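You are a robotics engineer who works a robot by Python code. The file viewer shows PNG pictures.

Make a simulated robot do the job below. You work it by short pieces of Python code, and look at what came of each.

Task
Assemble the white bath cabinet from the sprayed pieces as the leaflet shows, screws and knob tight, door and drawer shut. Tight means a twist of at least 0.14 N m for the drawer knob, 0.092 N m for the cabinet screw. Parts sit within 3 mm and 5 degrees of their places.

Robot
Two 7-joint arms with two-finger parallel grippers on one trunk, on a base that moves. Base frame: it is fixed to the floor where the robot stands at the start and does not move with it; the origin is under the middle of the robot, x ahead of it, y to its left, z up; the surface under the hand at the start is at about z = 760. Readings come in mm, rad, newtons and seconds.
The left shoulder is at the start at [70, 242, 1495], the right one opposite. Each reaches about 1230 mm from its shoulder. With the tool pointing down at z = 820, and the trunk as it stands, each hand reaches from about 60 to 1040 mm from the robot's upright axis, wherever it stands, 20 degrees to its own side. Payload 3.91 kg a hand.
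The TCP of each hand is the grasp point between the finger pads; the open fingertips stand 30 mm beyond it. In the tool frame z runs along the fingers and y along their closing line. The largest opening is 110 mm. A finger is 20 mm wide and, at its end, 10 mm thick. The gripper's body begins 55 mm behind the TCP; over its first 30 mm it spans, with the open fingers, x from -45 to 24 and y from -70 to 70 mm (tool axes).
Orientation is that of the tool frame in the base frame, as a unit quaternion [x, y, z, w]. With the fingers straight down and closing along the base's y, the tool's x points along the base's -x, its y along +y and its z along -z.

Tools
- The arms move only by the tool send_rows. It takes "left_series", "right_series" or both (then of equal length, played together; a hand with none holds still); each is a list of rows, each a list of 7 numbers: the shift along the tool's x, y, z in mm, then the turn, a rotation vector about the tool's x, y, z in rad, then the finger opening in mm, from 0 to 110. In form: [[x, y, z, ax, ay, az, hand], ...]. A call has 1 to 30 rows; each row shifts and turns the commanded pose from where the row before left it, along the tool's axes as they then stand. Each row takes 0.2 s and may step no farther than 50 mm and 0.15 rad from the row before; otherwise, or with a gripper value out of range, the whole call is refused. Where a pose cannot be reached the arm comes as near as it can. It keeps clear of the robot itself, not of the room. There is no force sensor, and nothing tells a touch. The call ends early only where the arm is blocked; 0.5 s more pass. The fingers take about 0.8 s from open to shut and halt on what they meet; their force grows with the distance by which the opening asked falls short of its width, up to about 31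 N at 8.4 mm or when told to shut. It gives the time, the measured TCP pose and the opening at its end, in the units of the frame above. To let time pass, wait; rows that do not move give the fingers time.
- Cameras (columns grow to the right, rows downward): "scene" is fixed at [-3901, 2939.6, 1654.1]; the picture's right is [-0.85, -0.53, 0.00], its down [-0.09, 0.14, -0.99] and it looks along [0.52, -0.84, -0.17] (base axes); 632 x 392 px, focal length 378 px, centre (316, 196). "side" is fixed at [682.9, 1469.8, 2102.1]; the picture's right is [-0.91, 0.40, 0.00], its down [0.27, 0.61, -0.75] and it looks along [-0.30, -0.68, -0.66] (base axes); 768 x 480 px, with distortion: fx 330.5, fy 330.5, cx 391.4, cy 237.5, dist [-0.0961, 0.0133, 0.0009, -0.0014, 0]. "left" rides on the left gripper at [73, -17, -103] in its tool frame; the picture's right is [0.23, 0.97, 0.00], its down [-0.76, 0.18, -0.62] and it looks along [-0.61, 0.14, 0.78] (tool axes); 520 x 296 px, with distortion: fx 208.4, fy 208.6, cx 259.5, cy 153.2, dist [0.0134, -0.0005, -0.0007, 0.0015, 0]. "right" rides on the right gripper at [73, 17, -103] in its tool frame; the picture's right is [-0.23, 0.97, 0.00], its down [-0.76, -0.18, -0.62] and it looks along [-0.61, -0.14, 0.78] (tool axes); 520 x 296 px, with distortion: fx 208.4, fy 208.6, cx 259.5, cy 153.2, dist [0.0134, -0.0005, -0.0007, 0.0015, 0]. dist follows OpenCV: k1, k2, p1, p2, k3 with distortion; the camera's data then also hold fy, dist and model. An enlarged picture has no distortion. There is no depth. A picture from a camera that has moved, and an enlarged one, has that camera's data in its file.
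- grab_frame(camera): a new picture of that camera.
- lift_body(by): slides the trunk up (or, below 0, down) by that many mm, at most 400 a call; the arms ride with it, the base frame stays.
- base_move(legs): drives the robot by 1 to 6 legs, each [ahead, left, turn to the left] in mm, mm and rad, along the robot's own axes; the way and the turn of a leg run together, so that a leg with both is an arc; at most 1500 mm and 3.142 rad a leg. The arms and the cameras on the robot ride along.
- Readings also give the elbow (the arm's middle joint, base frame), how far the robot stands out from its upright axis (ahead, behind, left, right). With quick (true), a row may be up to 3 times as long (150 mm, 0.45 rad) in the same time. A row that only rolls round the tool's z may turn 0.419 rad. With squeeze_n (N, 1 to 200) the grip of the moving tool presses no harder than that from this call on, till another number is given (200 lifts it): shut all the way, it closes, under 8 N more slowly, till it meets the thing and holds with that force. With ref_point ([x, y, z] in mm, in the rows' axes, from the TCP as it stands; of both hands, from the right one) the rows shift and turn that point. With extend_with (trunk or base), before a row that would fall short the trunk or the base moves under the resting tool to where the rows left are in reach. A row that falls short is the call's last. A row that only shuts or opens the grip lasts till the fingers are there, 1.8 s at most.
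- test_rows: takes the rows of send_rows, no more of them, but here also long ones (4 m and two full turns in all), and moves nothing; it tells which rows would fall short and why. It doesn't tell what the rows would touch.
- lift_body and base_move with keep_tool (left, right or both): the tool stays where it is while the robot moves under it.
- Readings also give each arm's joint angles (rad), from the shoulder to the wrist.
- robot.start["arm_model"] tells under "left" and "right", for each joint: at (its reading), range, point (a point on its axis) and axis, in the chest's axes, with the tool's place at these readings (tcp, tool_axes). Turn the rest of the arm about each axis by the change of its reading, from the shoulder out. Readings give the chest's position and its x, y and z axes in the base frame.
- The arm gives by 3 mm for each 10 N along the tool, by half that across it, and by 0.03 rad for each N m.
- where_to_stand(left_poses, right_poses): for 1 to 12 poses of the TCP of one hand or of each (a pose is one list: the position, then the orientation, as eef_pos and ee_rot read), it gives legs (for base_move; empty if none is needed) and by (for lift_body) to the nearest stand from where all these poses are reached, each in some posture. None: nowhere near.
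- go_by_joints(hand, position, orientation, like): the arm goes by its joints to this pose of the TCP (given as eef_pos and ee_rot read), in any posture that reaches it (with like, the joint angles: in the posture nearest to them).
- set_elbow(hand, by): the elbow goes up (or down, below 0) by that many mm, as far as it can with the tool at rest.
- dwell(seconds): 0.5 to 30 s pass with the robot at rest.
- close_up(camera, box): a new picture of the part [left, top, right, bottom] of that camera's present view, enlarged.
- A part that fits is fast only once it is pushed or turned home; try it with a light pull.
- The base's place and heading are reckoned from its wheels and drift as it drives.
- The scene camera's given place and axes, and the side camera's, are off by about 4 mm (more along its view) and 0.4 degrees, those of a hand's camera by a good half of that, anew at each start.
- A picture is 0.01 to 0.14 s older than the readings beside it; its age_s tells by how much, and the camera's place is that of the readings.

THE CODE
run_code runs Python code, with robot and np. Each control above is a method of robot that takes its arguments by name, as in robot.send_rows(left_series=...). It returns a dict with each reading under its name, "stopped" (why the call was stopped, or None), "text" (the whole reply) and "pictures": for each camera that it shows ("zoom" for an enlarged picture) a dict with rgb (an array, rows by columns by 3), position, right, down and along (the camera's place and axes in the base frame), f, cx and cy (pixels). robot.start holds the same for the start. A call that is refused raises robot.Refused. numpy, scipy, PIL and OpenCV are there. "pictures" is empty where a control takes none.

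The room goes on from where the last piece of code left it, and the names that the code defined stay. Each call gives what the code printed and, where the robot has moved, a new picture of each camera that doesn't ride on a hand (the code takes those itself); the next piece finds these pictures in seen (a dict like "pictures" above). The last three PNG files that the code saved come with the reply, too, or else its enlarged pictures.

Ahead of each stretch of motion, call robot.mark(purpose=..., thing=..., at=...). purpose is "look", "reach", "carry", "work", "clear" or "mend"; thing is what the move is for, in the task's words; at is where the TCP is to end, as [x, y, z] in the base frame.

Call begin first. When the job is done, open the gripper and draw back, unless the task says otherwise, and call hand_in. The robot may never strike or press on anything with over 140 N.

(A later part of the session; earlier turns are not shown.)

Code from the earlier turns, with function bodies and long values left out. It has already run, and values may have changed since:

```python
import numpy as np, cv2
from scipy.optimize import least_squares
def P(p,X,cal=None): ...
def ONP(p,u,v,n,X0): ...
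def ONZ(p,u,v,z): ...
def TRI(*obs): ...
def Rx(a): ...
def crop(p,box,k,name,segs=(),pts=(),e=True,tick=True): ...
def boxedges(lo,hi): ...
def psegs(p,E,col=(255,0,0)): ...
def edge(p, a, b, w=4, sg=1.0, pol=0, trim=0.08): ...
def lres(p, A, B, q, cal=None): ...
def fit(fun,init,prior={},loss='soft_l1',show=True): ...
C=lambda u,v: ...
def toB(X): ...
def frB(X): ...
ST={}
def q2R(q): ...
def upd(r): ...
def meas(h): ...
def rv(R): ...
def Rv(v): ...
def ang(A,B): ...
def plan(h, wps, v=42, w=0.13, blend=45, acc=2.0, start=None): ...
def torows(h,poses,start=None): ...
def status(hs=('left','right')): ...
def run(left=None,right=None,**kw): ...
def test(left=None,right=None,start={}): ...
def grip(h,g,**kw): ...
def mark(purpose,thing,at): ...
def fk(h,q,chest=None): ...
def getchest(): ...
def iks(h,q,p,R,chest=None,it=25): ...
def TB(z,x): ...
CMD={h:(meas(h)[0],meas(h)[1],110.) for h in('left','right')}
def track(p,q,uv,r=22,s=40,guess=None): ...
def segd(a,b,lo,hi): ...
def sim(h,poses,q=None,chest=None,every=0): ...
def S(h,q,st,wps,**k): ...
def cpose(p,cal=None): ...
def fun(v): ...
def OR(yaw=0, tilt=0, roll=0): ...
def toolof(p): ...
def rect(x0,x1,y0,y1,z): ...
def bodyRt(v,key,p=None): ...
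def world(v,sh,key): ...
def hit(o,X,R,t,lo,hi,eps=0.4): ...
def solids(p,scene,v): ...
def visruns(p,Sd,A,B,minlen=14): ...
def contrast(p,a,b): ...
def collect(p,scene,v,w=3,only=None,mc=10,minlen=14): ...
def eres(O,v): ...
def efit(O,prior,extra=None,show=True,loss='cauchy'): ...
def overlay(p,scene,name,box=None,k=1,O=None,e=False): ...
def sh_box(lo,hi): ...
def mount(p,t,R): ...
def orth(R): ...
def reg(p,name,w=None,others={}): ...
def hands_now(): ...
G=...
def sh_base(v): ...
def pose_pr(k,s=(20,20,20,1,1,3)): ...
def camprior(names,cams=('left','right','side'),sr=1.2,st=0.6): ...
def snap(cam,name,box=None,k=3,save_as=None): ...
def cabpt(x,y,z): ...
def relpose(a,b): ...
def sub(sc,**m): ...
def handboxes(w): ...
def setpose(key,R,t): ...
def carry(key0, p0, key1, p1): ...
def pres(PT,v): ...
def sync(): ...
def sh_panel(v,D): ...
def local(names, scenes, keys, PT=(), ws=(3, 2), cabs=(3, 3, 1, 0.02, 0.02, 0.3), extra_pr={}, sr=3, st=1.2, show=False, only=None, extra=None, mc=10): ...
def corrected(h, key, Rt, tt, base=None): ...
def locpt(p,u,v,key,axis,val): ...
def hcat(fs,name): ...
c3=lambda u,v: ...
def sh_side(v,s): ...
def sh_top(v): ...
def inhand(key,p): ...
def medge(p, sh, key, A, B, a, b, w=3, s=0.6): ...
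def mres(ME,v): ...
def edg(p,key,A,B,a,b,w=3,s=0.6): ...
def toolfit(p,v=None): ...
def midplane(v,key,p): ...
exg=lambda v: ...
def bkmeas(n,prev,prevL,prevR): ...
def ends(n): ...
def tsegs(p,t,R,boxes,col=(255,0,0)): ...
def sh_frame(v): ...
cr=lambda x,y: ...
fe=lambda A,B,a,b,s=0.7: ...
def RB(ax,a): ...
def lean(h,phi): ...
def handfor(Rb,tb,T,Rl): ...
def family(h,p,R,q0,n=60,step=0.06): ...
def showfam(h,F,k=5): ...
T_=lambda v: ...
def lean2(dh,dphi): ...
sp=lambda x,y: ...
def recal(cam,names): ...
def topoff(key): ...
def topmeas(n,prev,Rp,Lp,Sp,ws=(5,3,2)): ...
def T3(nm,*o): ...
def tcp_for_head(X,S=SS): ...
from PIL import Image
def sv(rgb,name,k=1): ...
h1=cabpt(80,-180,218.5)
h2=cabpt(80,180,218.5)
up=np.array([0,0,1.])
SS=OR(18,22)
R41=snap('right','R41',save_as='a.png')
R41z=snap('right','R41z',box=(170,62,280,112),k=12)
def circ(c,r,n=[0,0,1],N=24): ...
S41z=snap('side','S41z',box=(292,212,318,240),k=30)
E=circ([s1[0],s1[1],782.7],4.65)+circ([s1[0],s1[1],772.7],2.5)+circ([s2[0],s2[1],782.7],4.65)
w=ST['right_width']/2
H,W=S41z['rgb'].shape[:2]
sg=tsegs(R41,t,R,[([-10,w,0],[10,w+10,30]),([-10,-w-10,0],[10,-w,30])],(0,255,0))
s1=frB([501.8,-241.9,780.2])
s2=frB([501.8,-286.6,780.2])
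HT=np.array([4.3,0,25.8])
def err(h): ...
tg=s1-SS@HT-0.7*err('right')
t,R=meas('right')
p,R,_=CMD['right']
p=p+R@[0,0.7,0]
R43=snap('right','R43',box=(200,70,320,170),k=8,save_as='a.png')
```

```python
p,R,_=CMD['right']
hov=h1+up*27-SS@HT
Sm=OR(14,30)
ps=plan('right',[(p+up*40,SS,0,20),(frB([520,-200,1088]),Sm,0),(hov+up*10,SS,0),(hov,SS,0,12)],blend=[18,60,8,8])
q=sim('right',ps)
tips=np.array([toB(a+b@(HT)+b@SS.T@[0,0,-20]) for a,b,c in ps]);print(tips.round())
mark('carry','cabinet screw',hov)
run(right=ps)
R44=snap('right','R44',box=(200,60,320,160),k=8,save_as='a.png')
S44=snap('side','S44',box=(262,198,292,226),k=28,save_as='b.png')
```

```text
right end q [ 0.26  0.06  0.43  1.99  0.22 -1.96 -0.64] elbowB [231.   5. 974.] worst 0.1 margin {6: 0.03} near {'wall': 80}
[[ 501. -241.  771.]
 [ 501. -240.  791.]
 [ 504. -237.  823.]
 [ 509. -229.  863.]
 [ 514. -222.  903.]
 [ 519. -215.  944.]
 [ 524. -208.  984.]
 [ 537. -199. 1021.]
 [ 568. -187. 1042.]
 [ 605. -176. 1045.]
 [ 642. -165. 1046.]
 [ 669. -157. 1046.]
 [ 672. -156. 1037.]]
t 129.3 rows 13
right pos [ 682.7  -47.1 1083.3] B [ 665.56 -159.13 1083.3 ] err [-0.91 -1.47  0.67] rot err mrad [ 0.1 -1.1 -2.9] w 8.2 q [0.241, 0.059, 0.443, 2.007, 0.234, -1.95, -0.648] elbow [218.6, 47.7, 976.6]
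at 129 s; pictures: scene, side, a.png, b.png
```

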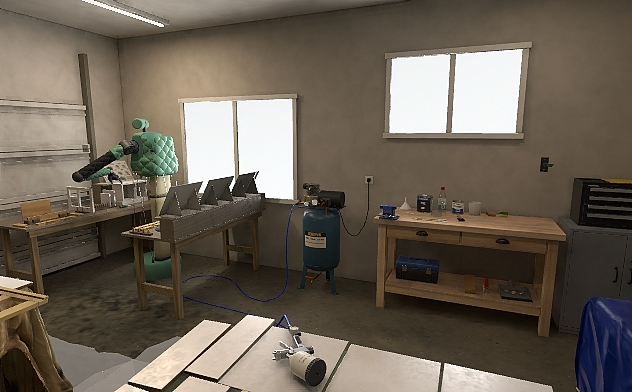

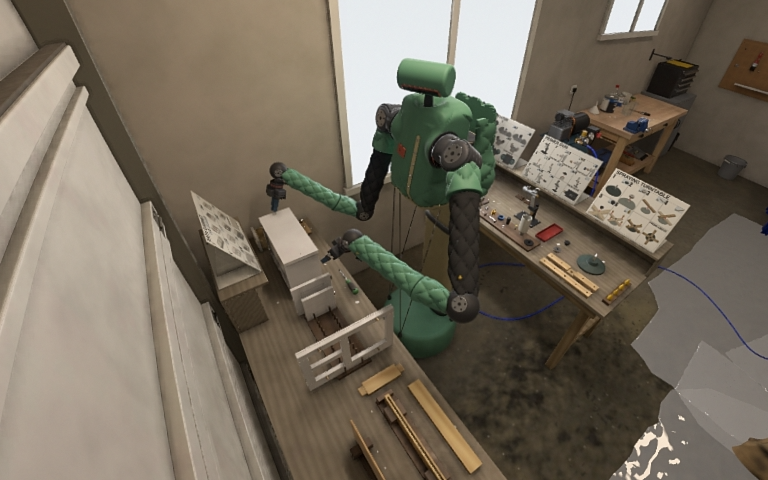

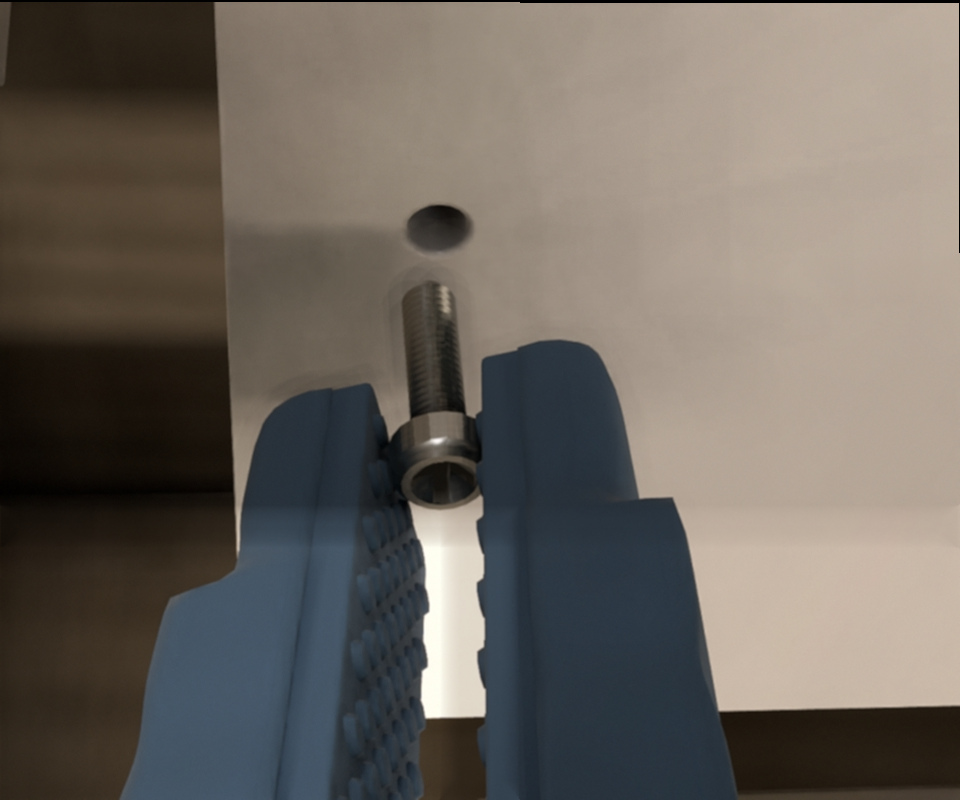

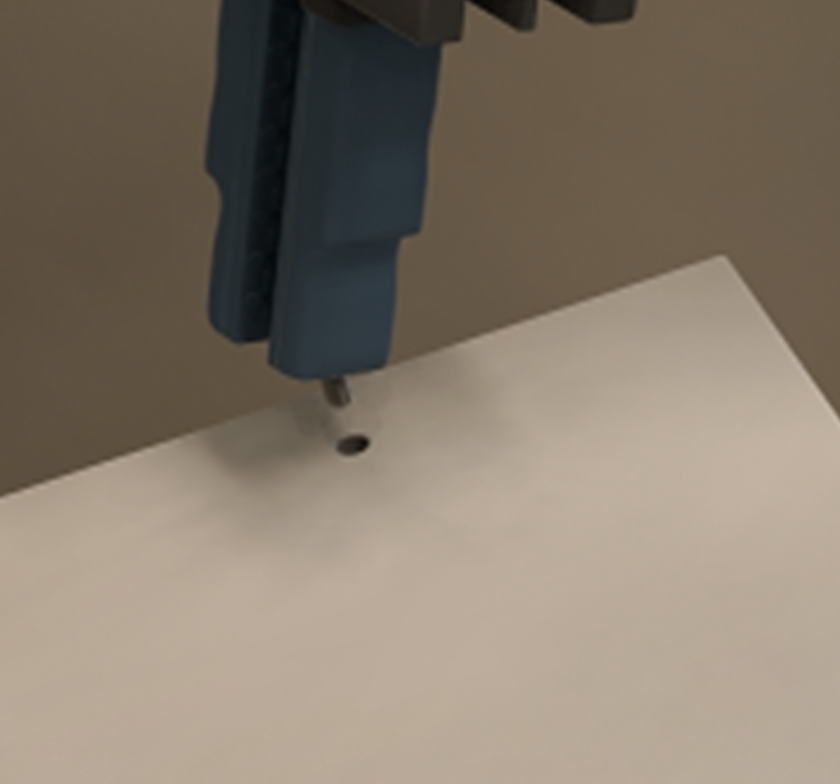

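```python
a=crop(R44,[370,180,510,520],3,None);b=crop(S44,[300,360,400,470],9.27,None)
b=b[:a.shape[0]] if b.shape[0]>=a.shape[0] else np.pad(b,((0,a.shape[0]-b.shape[0]),(0,0),(0,0)))
Image.fromarray(np.hstack([a,b])).save('a.png')
L44=snap('left','L44',save_as='b.png',box=(100,60,420,215),k=4)
t,R=meas('right')
Xh,r=TRI((R44,439,228),(S44,353,445));print('hole tri',toB(Xh),r,'model',toB(h1), toB(ONZ(R44,439,228,1030.1)),toB(ONZ(S44,353,445,1030.1)))
```

```text
hole tri [ 671.93 -155.58 1029.27] [0.52, 0.52] model [ 672.1  -156.08 1030.1 ] [ 670.55 -155.49 1030.1 ] [ 672.41 -155.07 1030.1 ]
at 129 s; pictures: a.png, b.png
```

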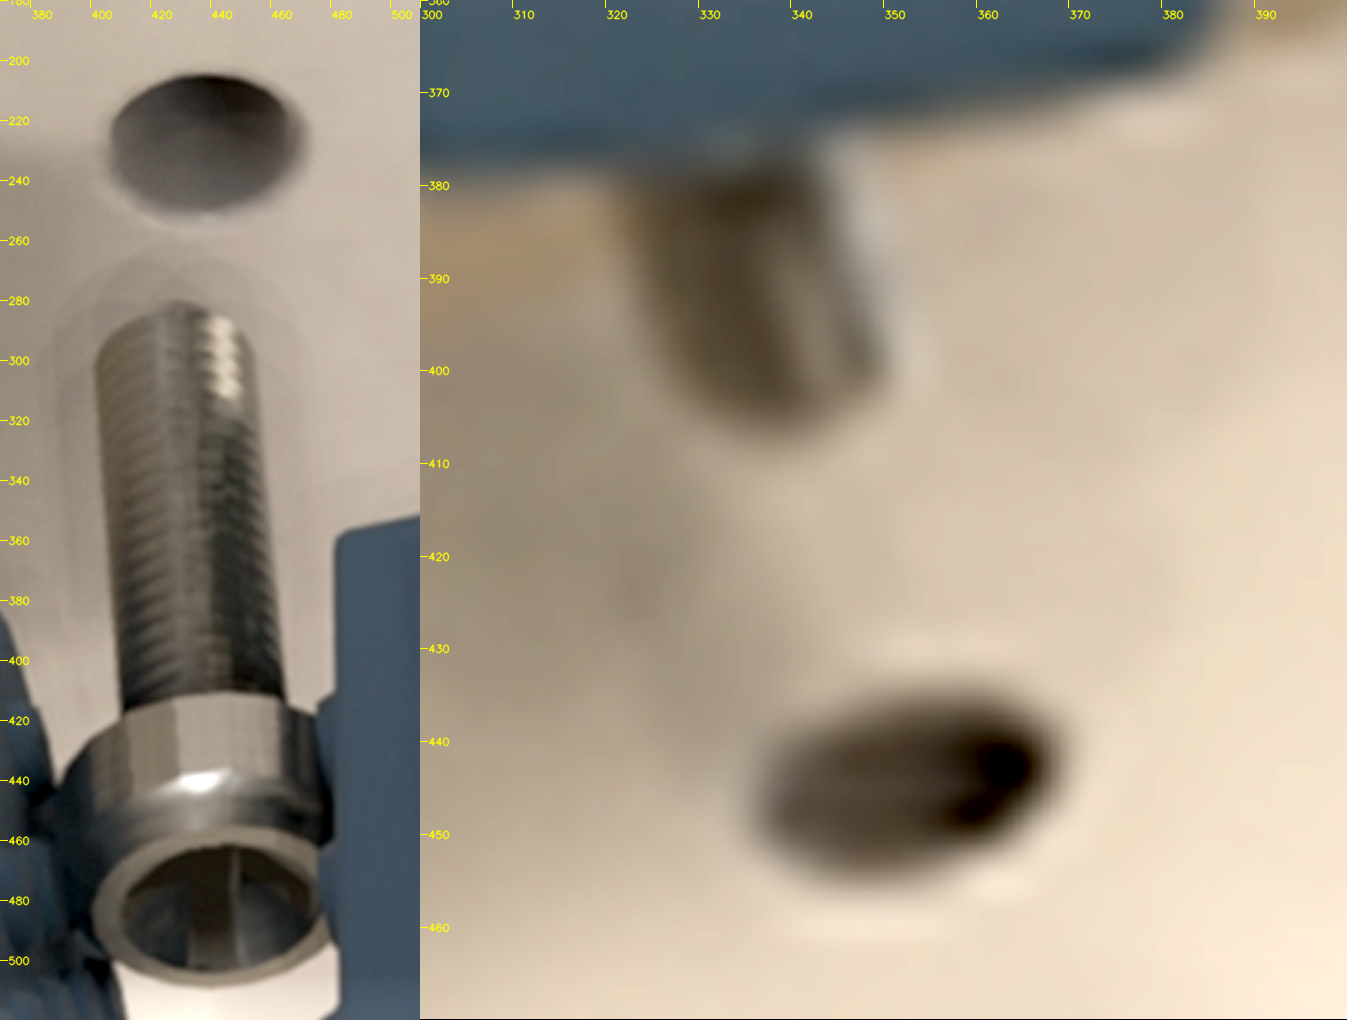

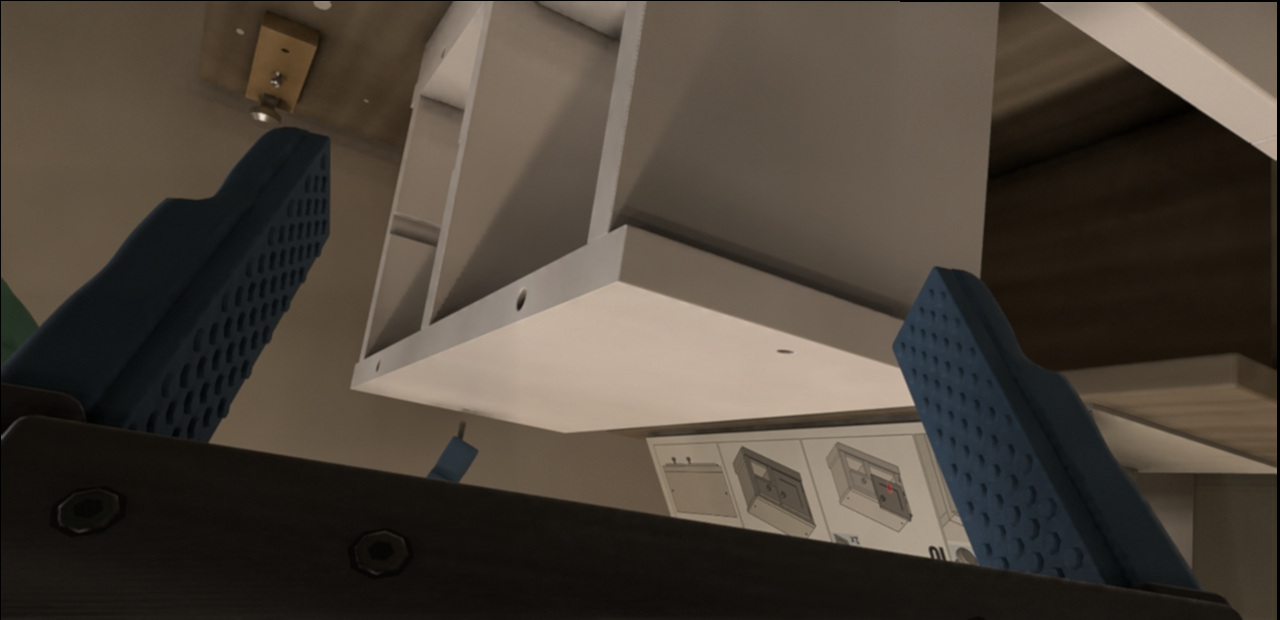

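```python
L44z=snap('left','L44z',box=(203,155,228,182),k=30)
H,W=L44z['rgb'].shape[:2];crop(L44z,[0,0,W,H],1.3,'a.png')
```

```text
at 129 s; pictures: a.png
```

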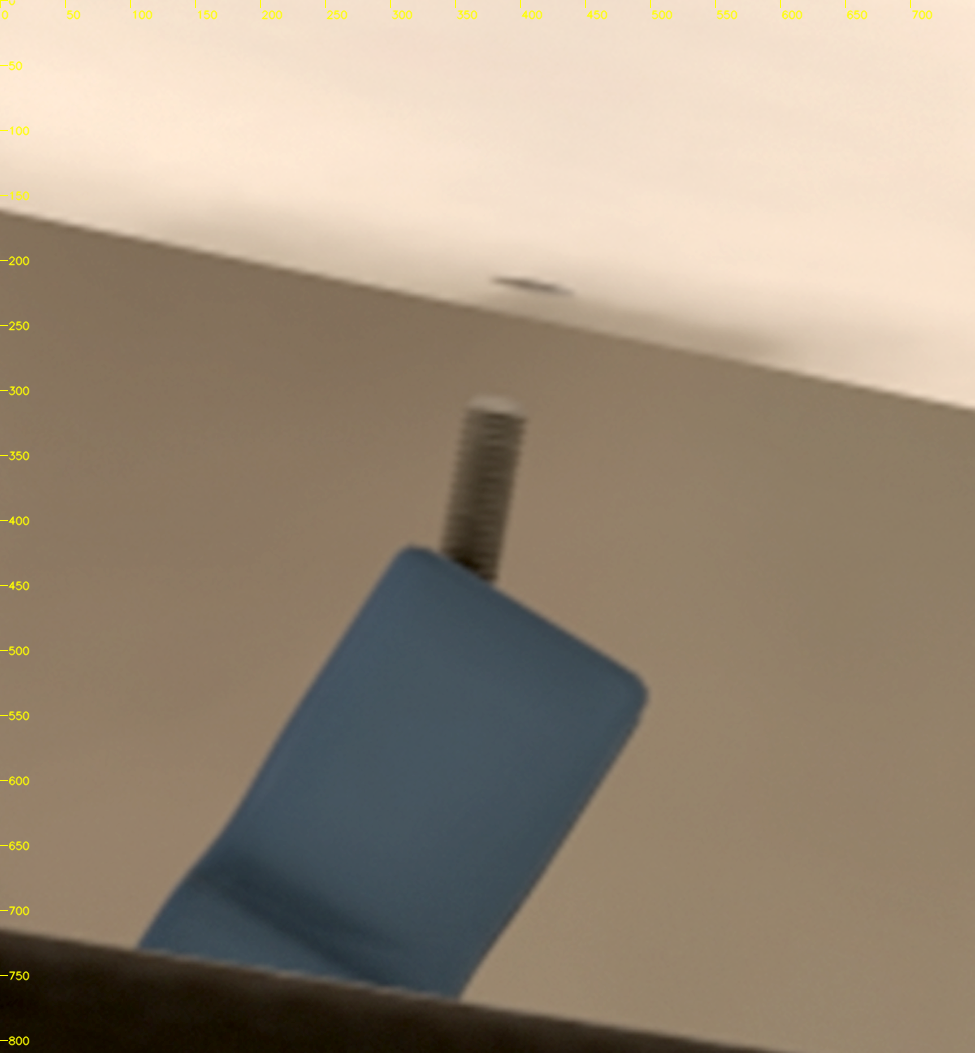

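```python
def reltri(X0,obs,wt=None):
    # obs: (pic, ref pixel, target pixel); gives target - X0 (B axes)
    def res(d):
        return np.concatenate([(P(p,X0+d)-P(p,X0)-(np.array(b,float)-np.array(a,float)))*np.linalg.norm(cpose(p)[0]-X0)/p['f']*(1 if wt is None else wt[i]) for i,(p,a,b) in enumerate(obs)])
    s=least_squares(res,np.zeros(3));print('rel',toB(s.x),'res mm',s.fun)
    return s.x
d=reltri(h1,[(R44,(438.5,228),(428.5,299)),(S44,(352.5,445),(338.5,400)),(L44z,(408,219),(382,311))],[1,0.6,1])
t,R=meas('right')
hd=ONP(R44,440,482,R[:,1],t+R[:,1]*0.0);print('head top in tool (mid plane)',R.T@(hd-t))
print('vertical in L44z',P(L44z,h1+d+up*11)-P(L44z,h1+d),'seen',np.array([360,438])-[382,311])
print('vertical in R44',P(R44,h1+d+up*20)-P(R44,h1+d),'seen',np.array([440,482])-[428.5,299])
print('tip in tool',R.T@(h1+d-t), 'scale L',np.linalg.norm(cpose(L44z)[0]-h1)/L44z['f'])
```

```text
rel [-0.24 -1.68  9.28] res mm [-0.07 -0.1   0.11  0.11  0.09  0.17]
head top in tool (mid plane) [ 4.24 -0.   22.25]
vertical in L44z [-20.58 111.24] seen [-22 127]
vertical in R44 [ 16.07 171.3 ] seen [ 11.5 183. ]
tip in tool [10.55 -0.6  43.12] scale L 0.09959400800153573
at 129 s; pictures: none, as the robot has not moved
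```

```python
p,R,_=CMD['right']
tg=p-d+up*2.0
mark('carry','cabinet screw',tg-up*12)
run(right=plan('right',[(tg,R,0,6)]))
R45=snap('right','R45',box=(240,70,270,130),k=14)
L45=snap('left','L45',box=(205,155,227,177),k=30)
a=crop(R45,[0,0,420,840],1,None);b=crop(L45,[0,0,660,660],1.273,None)
Image.fromarray(np.hstack([a,b[:840]])).save('a.png')
```

```text
t 130.0 rows 2
right pos [ 683.3  -44.6 1075.7] B [ 666.57 -156.77 1075.7 ] err [-0.27 -0.67  0.34] rot err mrad [ 0.6 -3.4 -2.6] w 8.2 q [0.232, 0.056, 0.44, 1.998, 0.232, -1.932, -0.649] elbow [211.9, 50.4, 979.0]
at 130 s; pictures: scene, side, a.png
```

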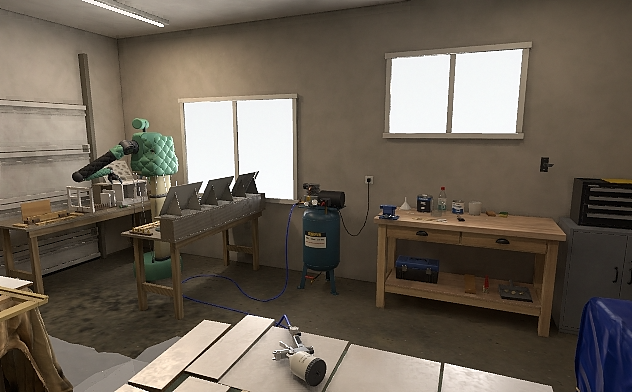

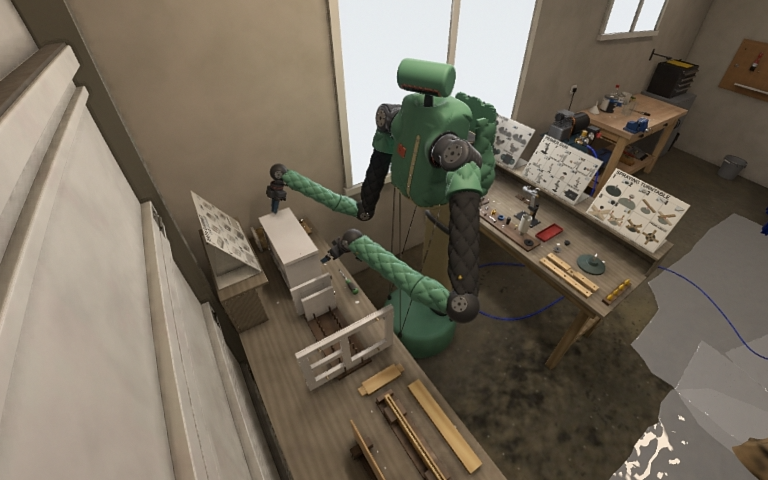

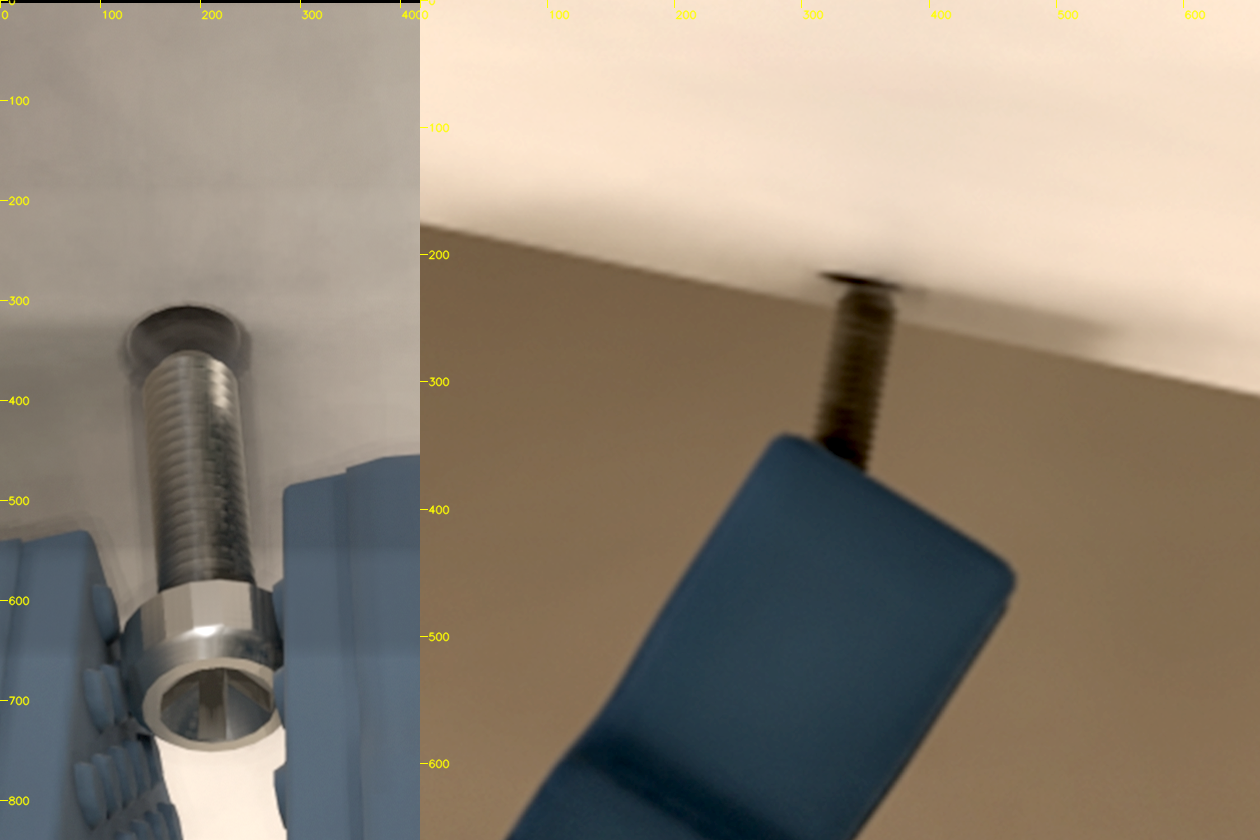

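```python
print({k:G[k] for k in ('tl','t0','t1','tT','T','H')})
d=reltri(h1,[(R45,(186,345),(190,383)),(L45,(346.5,221),(351,235))])
p,R,_=CMD['right']
c=np.r_[-d[:2]*0.85,0]
run(right=[(p+c-up*0.5,R,0),(p+c-up*3.5,R,0),(p+c-up*7,R,0)])
R46=snap('right','R46',box=(240,70,270,130),k=14)
L46=snap('left','L46',box=(205,155,227,177),k=30)
a=crop(R46,[0,0,420,840],1,None);b=crop(L46,[0,0,660,660],1.273,None)
Image.fromarray(np.hstack([a,b[:840]])).save('a.png')
```

```text
{'tl': np.float64(7.237406000769432), 't0': np.float64(14.591282029252124), 't1': np.float64(134.32986799675962), 'tT': 17.9, 'T': np.float64(14.856420961530514), 'H': np.float64(199.79343295884206)}
rel [0.87 0.13 1.48] res mm [-0.04 -0.29  0.17  0.26]
t 131.0 rows 3
right pos [ 682.9  -44.7 1068.4] B [ 666.16 -156.8  1068.4 ] err [ 0.04 -0.53  0.04] rot err mrad [ 0.6 -3.4 -2.6] w 8.2 q [0.225, 0.052, 0.44, 1.995, 0.232, -1.918, -0.651] elbow [208.0, 48.3, 978.3]
at 131 s; pictures: scene, side, a.png
```

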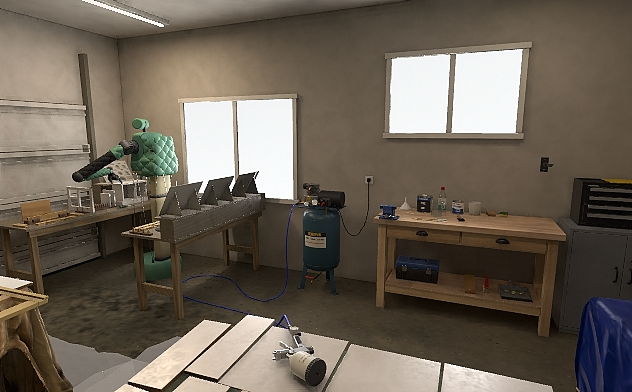

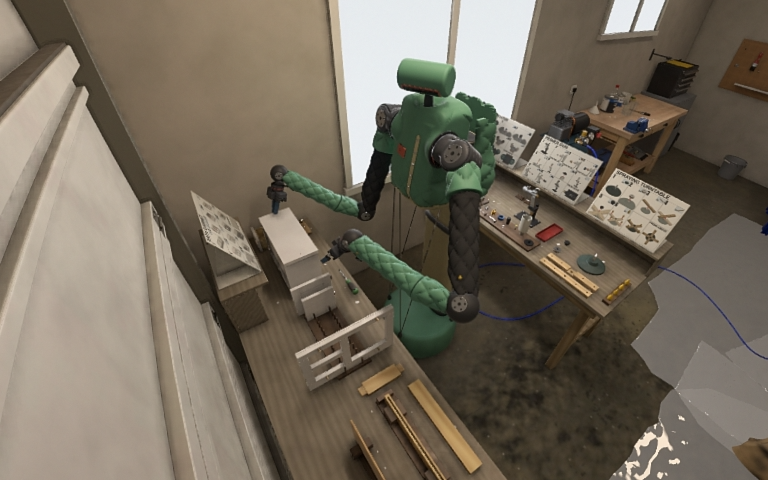

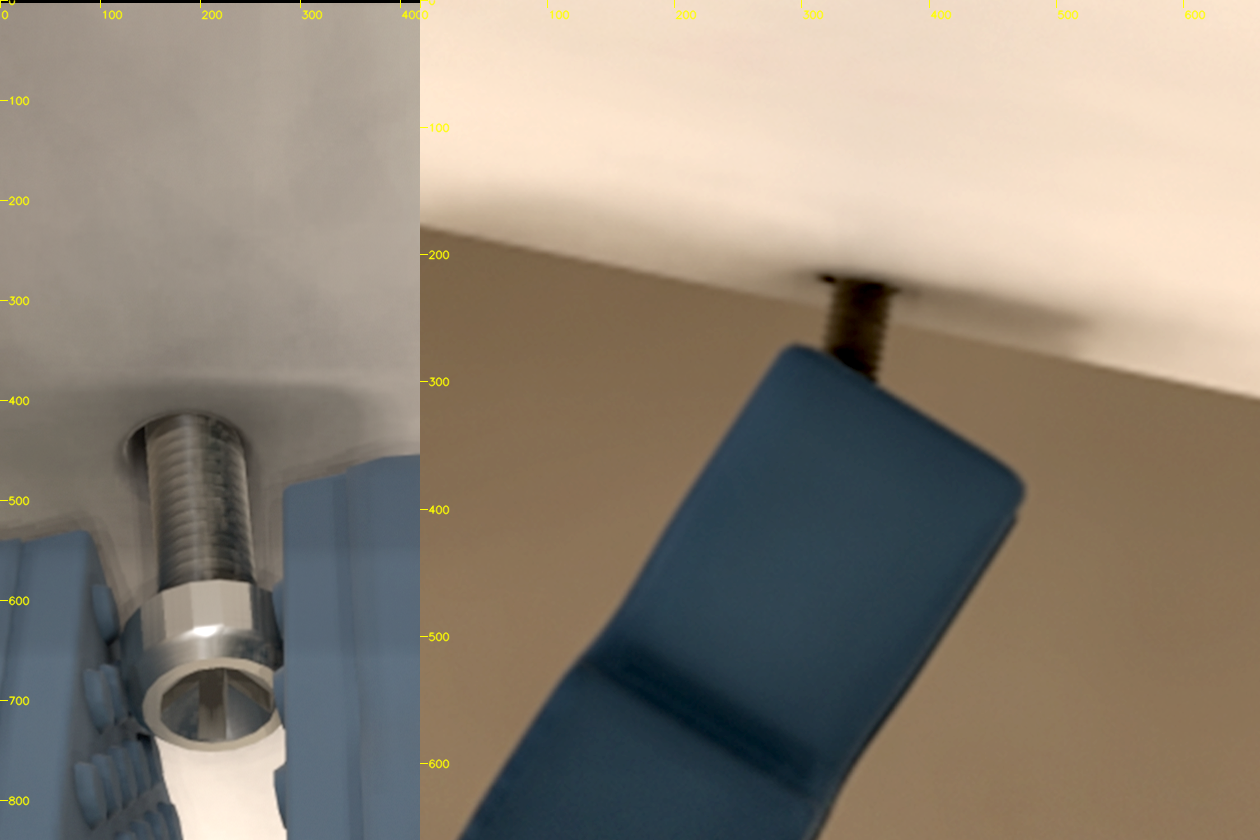

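```python
p,R,_=CMD['right']
p=p+frB([0,-0.3,-4.2])
run(right=[(p,R,0),(p,R,0)])
mark('clear','cabinet screw',p+up*25)
run(right=[(p,R,24)])
R47=snap('right','R47',box=(240,70,270,130),k=14)
L47=snap('left','L47',box=(205,155,227,177),k=30)
a=crop(R47,[0,0,420,840],1,None);b=crop(L47,[0,0,660,660],1.273,None)
Image.fromarray(np.hstack([a,b[:840]])).save('a.png')
```

```text
t 131.6 rows 2
right pos [ 683.8  -45.2 1063.8] B [ 666.96 -157.44 1063.8 ] err [ 0.89 -0.74 -0.36] rot err mrad [ 0.6 -3.4 -2.6] w 8.2 q [0.22, 0.052, 0.44, 1.988, 0.234, -1.909, -0.653] elbow [206.7, 50.6, 976.5]
t 132.8 rows 1
right pos [ 682.2  -45.2 1065.5] B [ 665.38 -157.18 1065.5 ] err [-0.71 -0.74  1.34] rot err mrad [ 0.1 -1.1 -2.9] w 24.5 q [0.22, 0.054, 0.44, 1.99, 0.232, -1.911, -0.651] elbow [206.7, 50.6, 976.5]
at 133 s; pictures: scene, side, a.png
```

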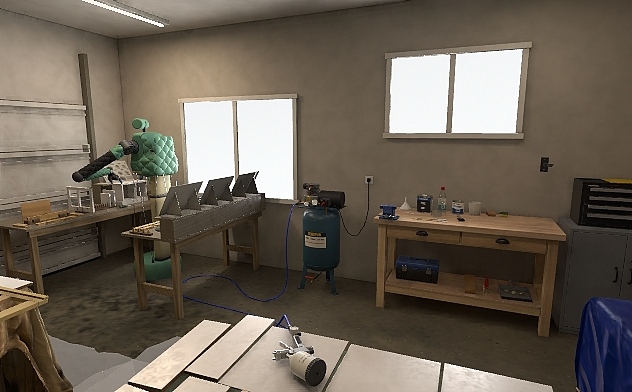

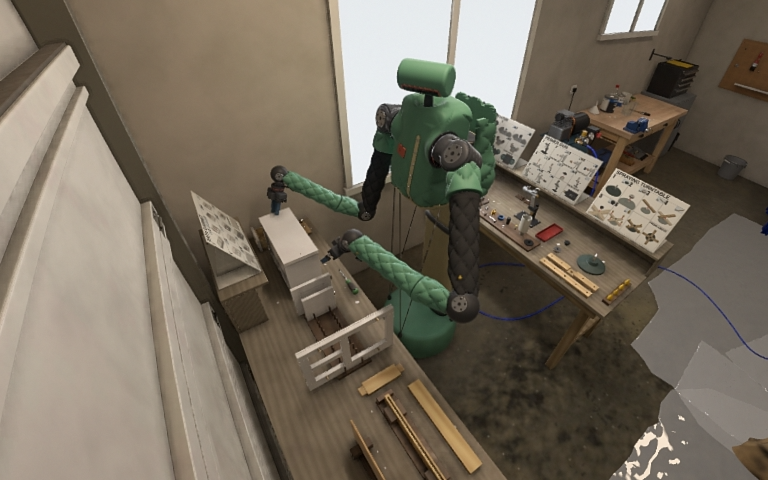

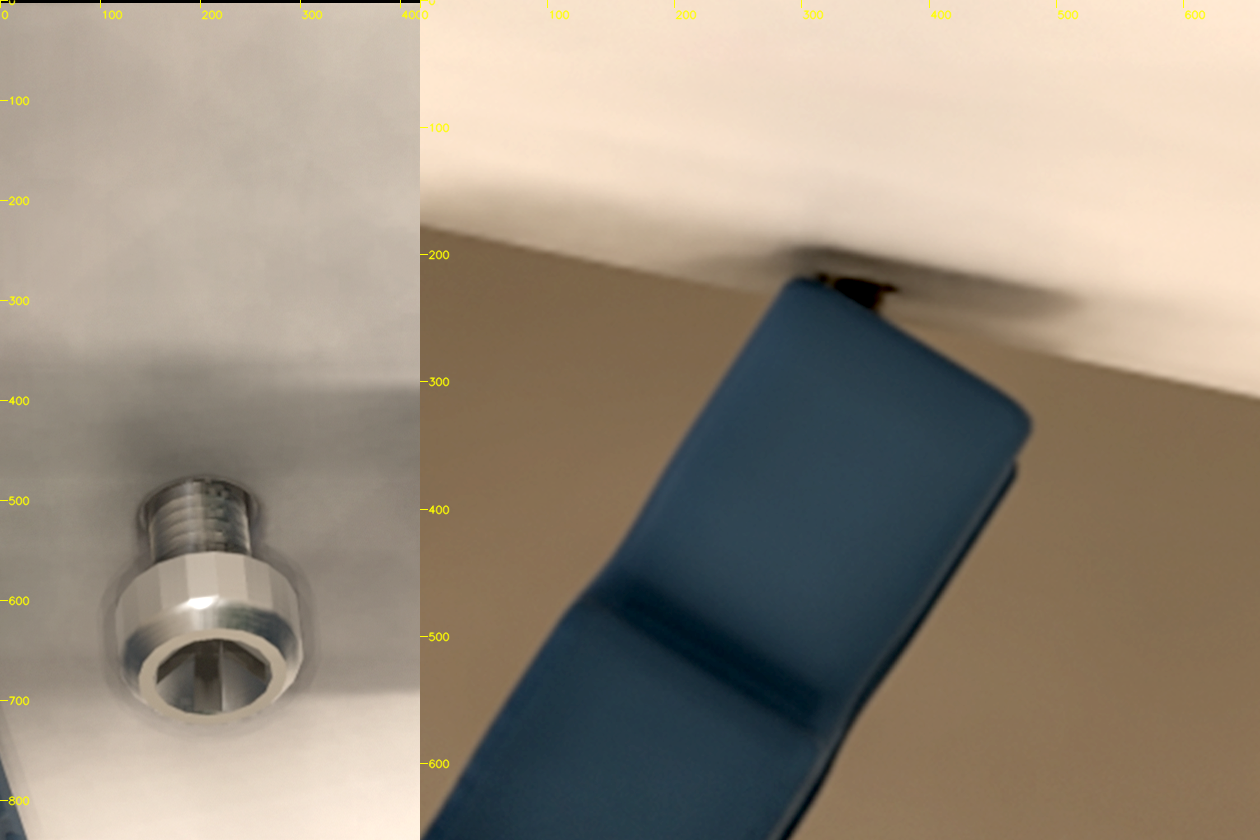

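```python
p,R,_=CMD['right']
SS2=OR(12,22)
hov=s2-SS2@HT+up*12
ps=plan('right',[(p+up*28,R,24,22),(frB([520,-225,1085]),OR(12,30),24),(hov+up*30,SS2,24),(hov,SS2,24,18)],blend=[14,60,15,10])
q=sim('right',ps)
print(np.array([toB(a+b@[0,0,30]) for a,b,c in ps]).round())
mark('reach','cabinet screw',hov)
run(right=ps)
R48=snap('right','R48',box=(200,60,320,160),k=8,save_as='a.png')
```

```text
right end q [-0.08  0.01  0.72  1.79  0.36 -1.51 -0.9 ] elbowB [ 50.  23. 944.] worst 0.0 margin {6: 0.03} near {'wall': 42}
[[ 677. -153. 1047.]
 [ 662. -160. 1064.]
 [ 626. -178. 1062.]
 [ 589. -195. 1061.]
 [ 554. -214. 1052.]
 [ 532. -231. 1022.]
 [ 526. -242.  982.]
 [ 521. -253.  941.]
 [ 517. -264.  901.]
 [ 512. -275.  860.]
 [ 508. -284.  822.]
 [ 507. -285.  800.]
 [ 507. -285.  790.]]
t 136.4 rows 13
right pos [ 537.2 -201.8  816. ] B [ 496.53 -287.7   816.  ] err [ 0.26  0.13 -1.73] rot err mrad [ 1.   1.3 -2.1] w 24.5 q [-0.08, 0.012, 0.724, 1.78, 0.372, -1.489, -0.911] elbow [43.1, 33.5, 954.1]
at 136 s; pictures: scene, side, a.png
```

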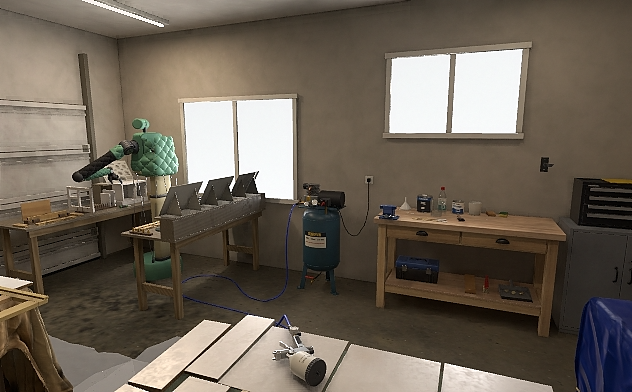

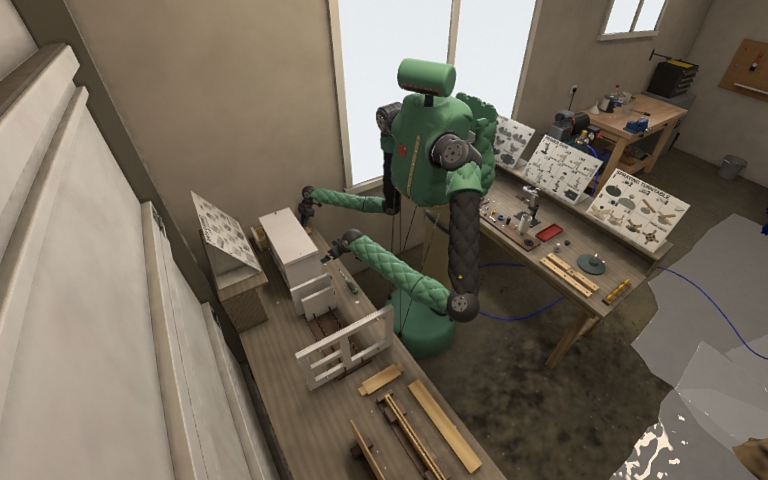

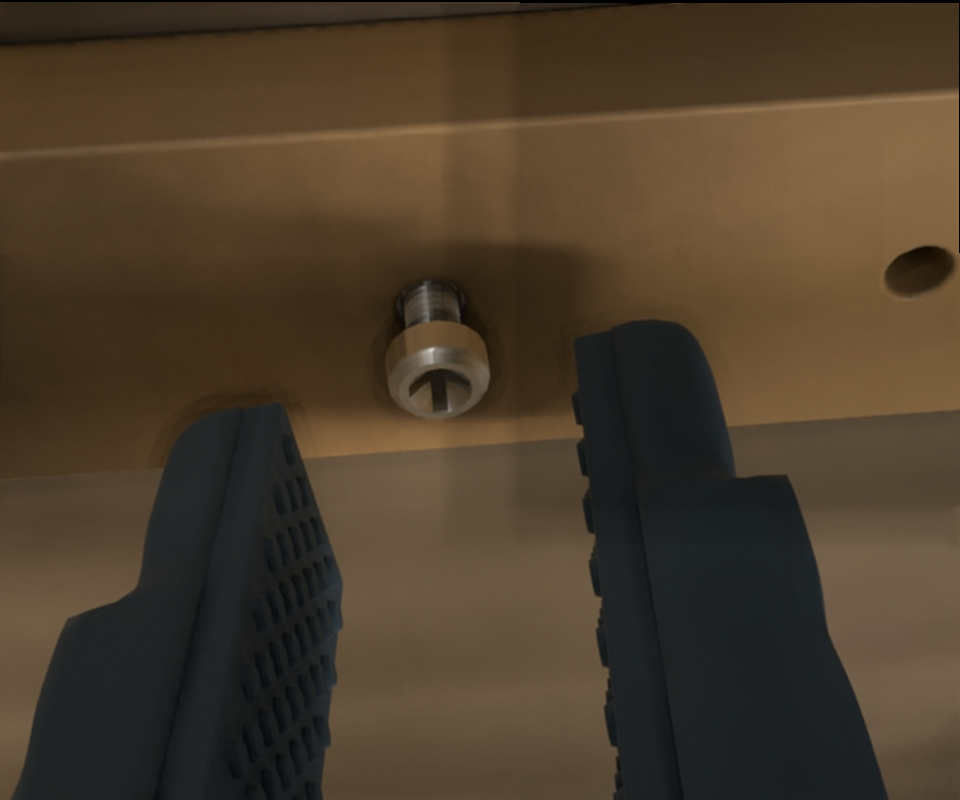

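```python
t3,R3=toolof(R43);x3=R3.T@(ONZ(R43,442,402,782.3)-t3)
t8,R8=toolof(R48);X=ONZ(R48,439,390,782.3);print(x3,toB(X),toB(ONZ(R48,919,272,772.3)))
dv=X-R8@x3-t8;print(toB(dv))
p,R,_=CMD['right'];tg=p+dv+up*0.2
mark('reach','cabinet screw',tg)
run(right=plan('right',[(tg,R,20,8)]))
run(right=[(tg,R,0)],squeeze_n=14)
R49=snap('right','R49',box=(200,60,320,160),k=8,save_as='a.png')
```

```text
[ 3.63 -0.28 23.15] [ 501.89 -285.95  782.3 ] [ 501.64 -240.75  772.3 ]
[  0.38   0.54 -10.63]
t 137.4 rows 2
right pos [ 539.9 -201.2  806. ] B [ 499.29 -287.55  806.  ] err [ 2.68  0.13 -1.3 ] rot err mrad [ 1.   1.3 -2.1] w 20.0 q [-0.08, 0.014, 0.721, 1.761, 0.37, -1.47, -0.915] elbow [43.1, 33.5, 954.1]
t 138.6 rows 1
right pos [ 539.4 -201.5  805.8] B [ 498.75 -287.76  805.8 ] err [ 2.18 -0.17 -1.5 ] rot err mrad [ 1.4 -1.  -1.9] w 8.2 q [-0.082, 0.014, 0.723, 1.761, 0.374, -1.468, -0.916] elbow [41.3, 35.4, 954.2]
at 139 s; pictures: scene, side, a.png
```

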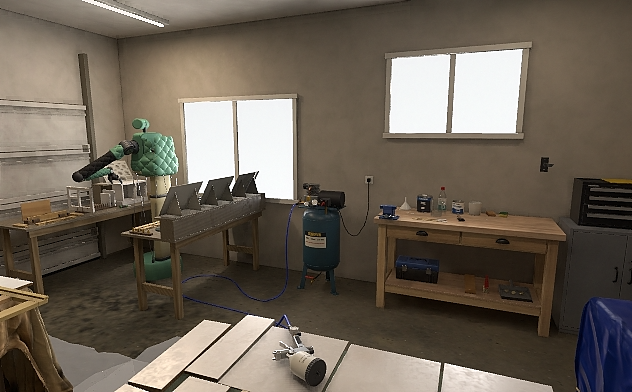

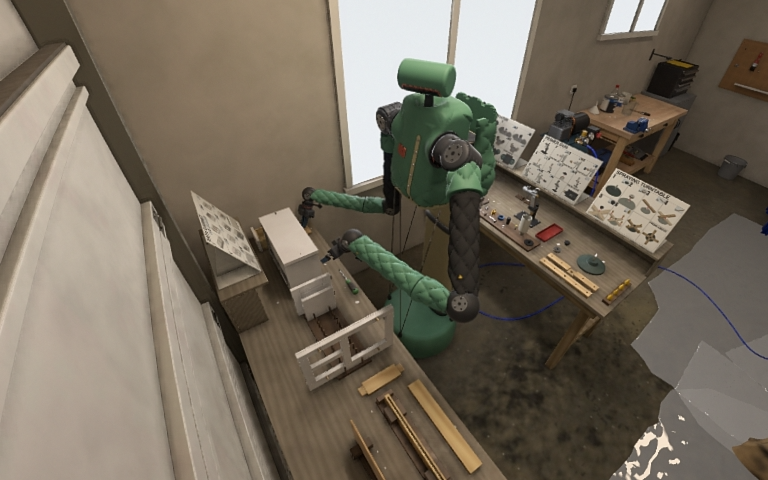

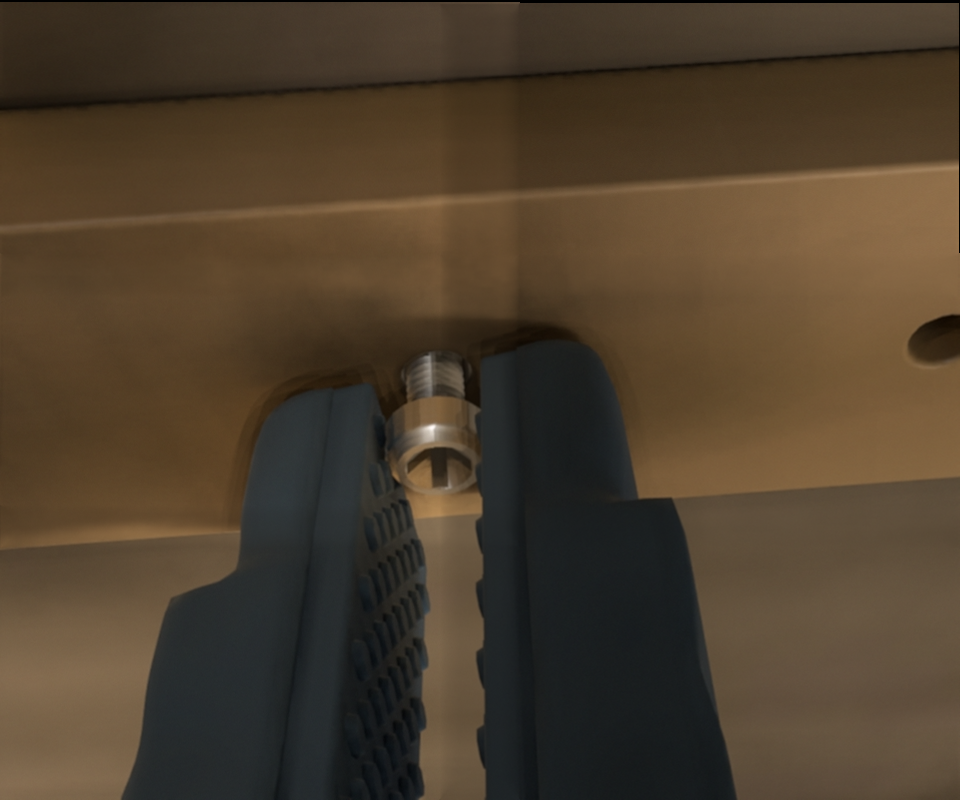

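```python
p,R,_=CMD['right']
SS3=OR(24,22)
TIP2=np.array([10.55+1.6,-0.6,43.12-0.3])
hov=h2+up*6-SS3@TIP2
ps=plan('right',[(p+up*40,SS2,0,20),(frB([525,-130,1092]),OR(14,31),0),(hov+up*12+frB([-8,-25,0]),SS3,0),(hov,SS3,0,14)],blend=[18,90,12,8])
q=sim('right',ps)
print(np.array([toB(a+b@TIP2) for a,b,c in ps]).round())
mark('carry','cabinet screw',hov)
run(right=ps)
R50=snap('right','R50',box=(240,60,270,130),k=12)
u=P(L44,h2);u=np.array([100,60])+u/4;print(u)
L50=snap('left','L50',box=(u[0]-15,u[1]-10,u[0]+15,u[1]+32),k=20)
u=P(S41z,h2)/30+[292,212];print(u)
S50=snap('side','S50',box=(u[0]-7,u[1]-14,u[0]+7,u[1]+7),k=40)
Image.fromarray(np.hstack([crop(x,[0,0,x['rgb'].shape[1],840],1,None) for x in (R50,L50,S50)])).save('a.png')
```

```text
right end q [ 0.17 -0.3  -0.04  2.06 -0.16 -1.88 -0.46] elbowB [184. 217. 983.] worst 0.1 margin {2: 0.1, 6: 0.08} near {'wall': 42}
[[ 501. -287.  773.]
 [ 502. -286.  793.]
 [ 504. -274.  822.]
 [ 509. -252.  856.]
 [ 514. -230.  890.]
 [ 519. -209.  924.]
 [ 524. -187.  958.]
 [ 529. -164.  991.]
 [ 537. -136. 1019.]
 [ 548. -102. 1038.]
 [ 562.  -66. 1048.]
 [ 577.  -29. 1049.]
 [ 592.    8. 1049.]
 [ 608.   45. 1048.]
 [ 623.   82. 1048.]
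 [ 638.  119. 1048.]
 [ 653.  156. 1048.]
 [ 664.  183. 1046.]
 [ 668.  196. 1040.]
 [ 671.  204. 1036.]]
t 143.7 rows 20
right pos [ 623.   309.8 1081.5] B [ 665.59  202.73 1081.5 ] err [-0.66  0.09  1.06] rot err mrad [-1.9 -7.3 -0.9] w 8.1 q [0.164, -0.105, -0.164, 2.087, 0.019, -1.883, -0.246] elbow [165.0, 147.2, 970.3]
[297.42 147.23]
[300.01 253.95]
at 144 s; pictures: scene, side, a.png
```

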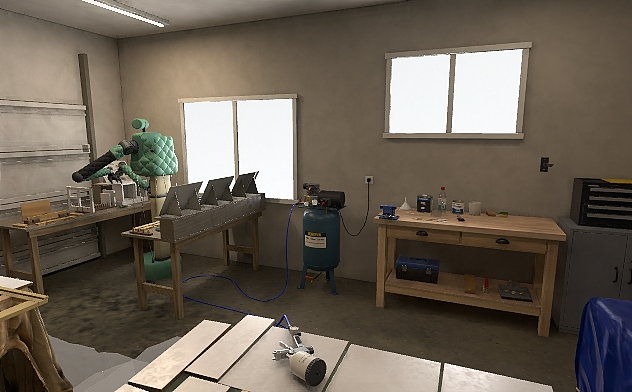

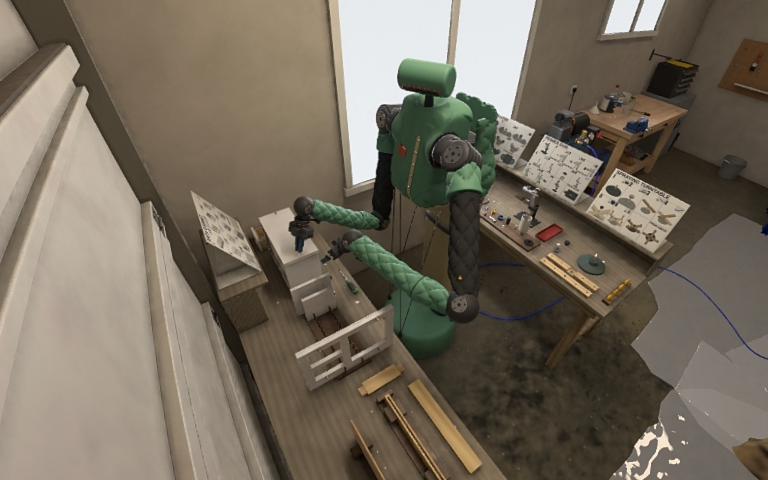

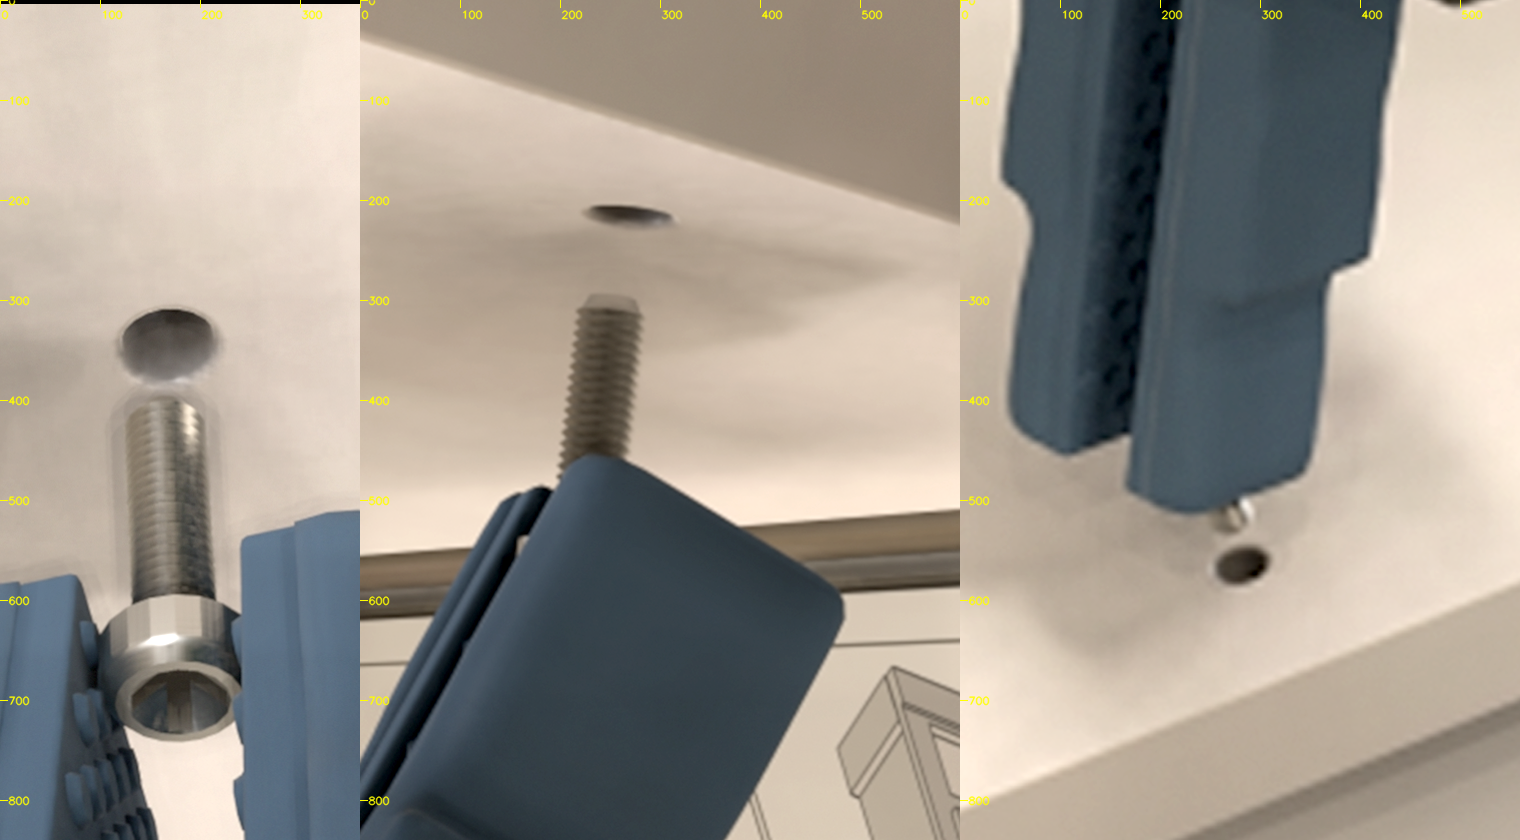

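```python
d=reltri(h2,[(R50,(168,345),(166,422)),(L50,(269,216),(250,311)),(S50,(282,565),(273,518))],[1,1,0.6])
p,R,_=CMD['right']
tg=p-d+up*2.2
mark('carry','cabinet screw',tg-up*11)
run(right=plan('right',[(tg,R,0,6)]))
def three(n):
    A=snap('right','R%d'%n,box=(240,60,270,130),k=12)
    B=snap('left','L%d'%n,box=(282.42,137.23,312.42,179.23),k=20)
    C=snap('side','S%d'%n,box=(293.01,239.95,307.01,260.95),k=40)
    Image.fromarray(np.hstack([crop(x,[0,0,x['rgb'].shape[1],840],1,None) for x in (A,B,C)])).save('a.png');return A,B,C
R51,L51,S51=three(51)
```

```text
rel [-0.32 -0.62  6.94] res mm [ 0.06  0.03 -0.06 -0.05 -0.09 -0.02]
t 144.4 rows 2
right pos [ 624.5  309.1 1076.9] B [ 666.95  201.79 1076.9 ] err [ 0.62 -1.27  1.2 ] rot err mrad [-1.9 -7.3 -0.9] w 8.1 q [0.159, -0.103, -0.164, 2.08, 0.021, -1.871, -0.248] elbow [160.4, 149.1, 968.8]
at 144 s; pictures: scene, side, a.png
```

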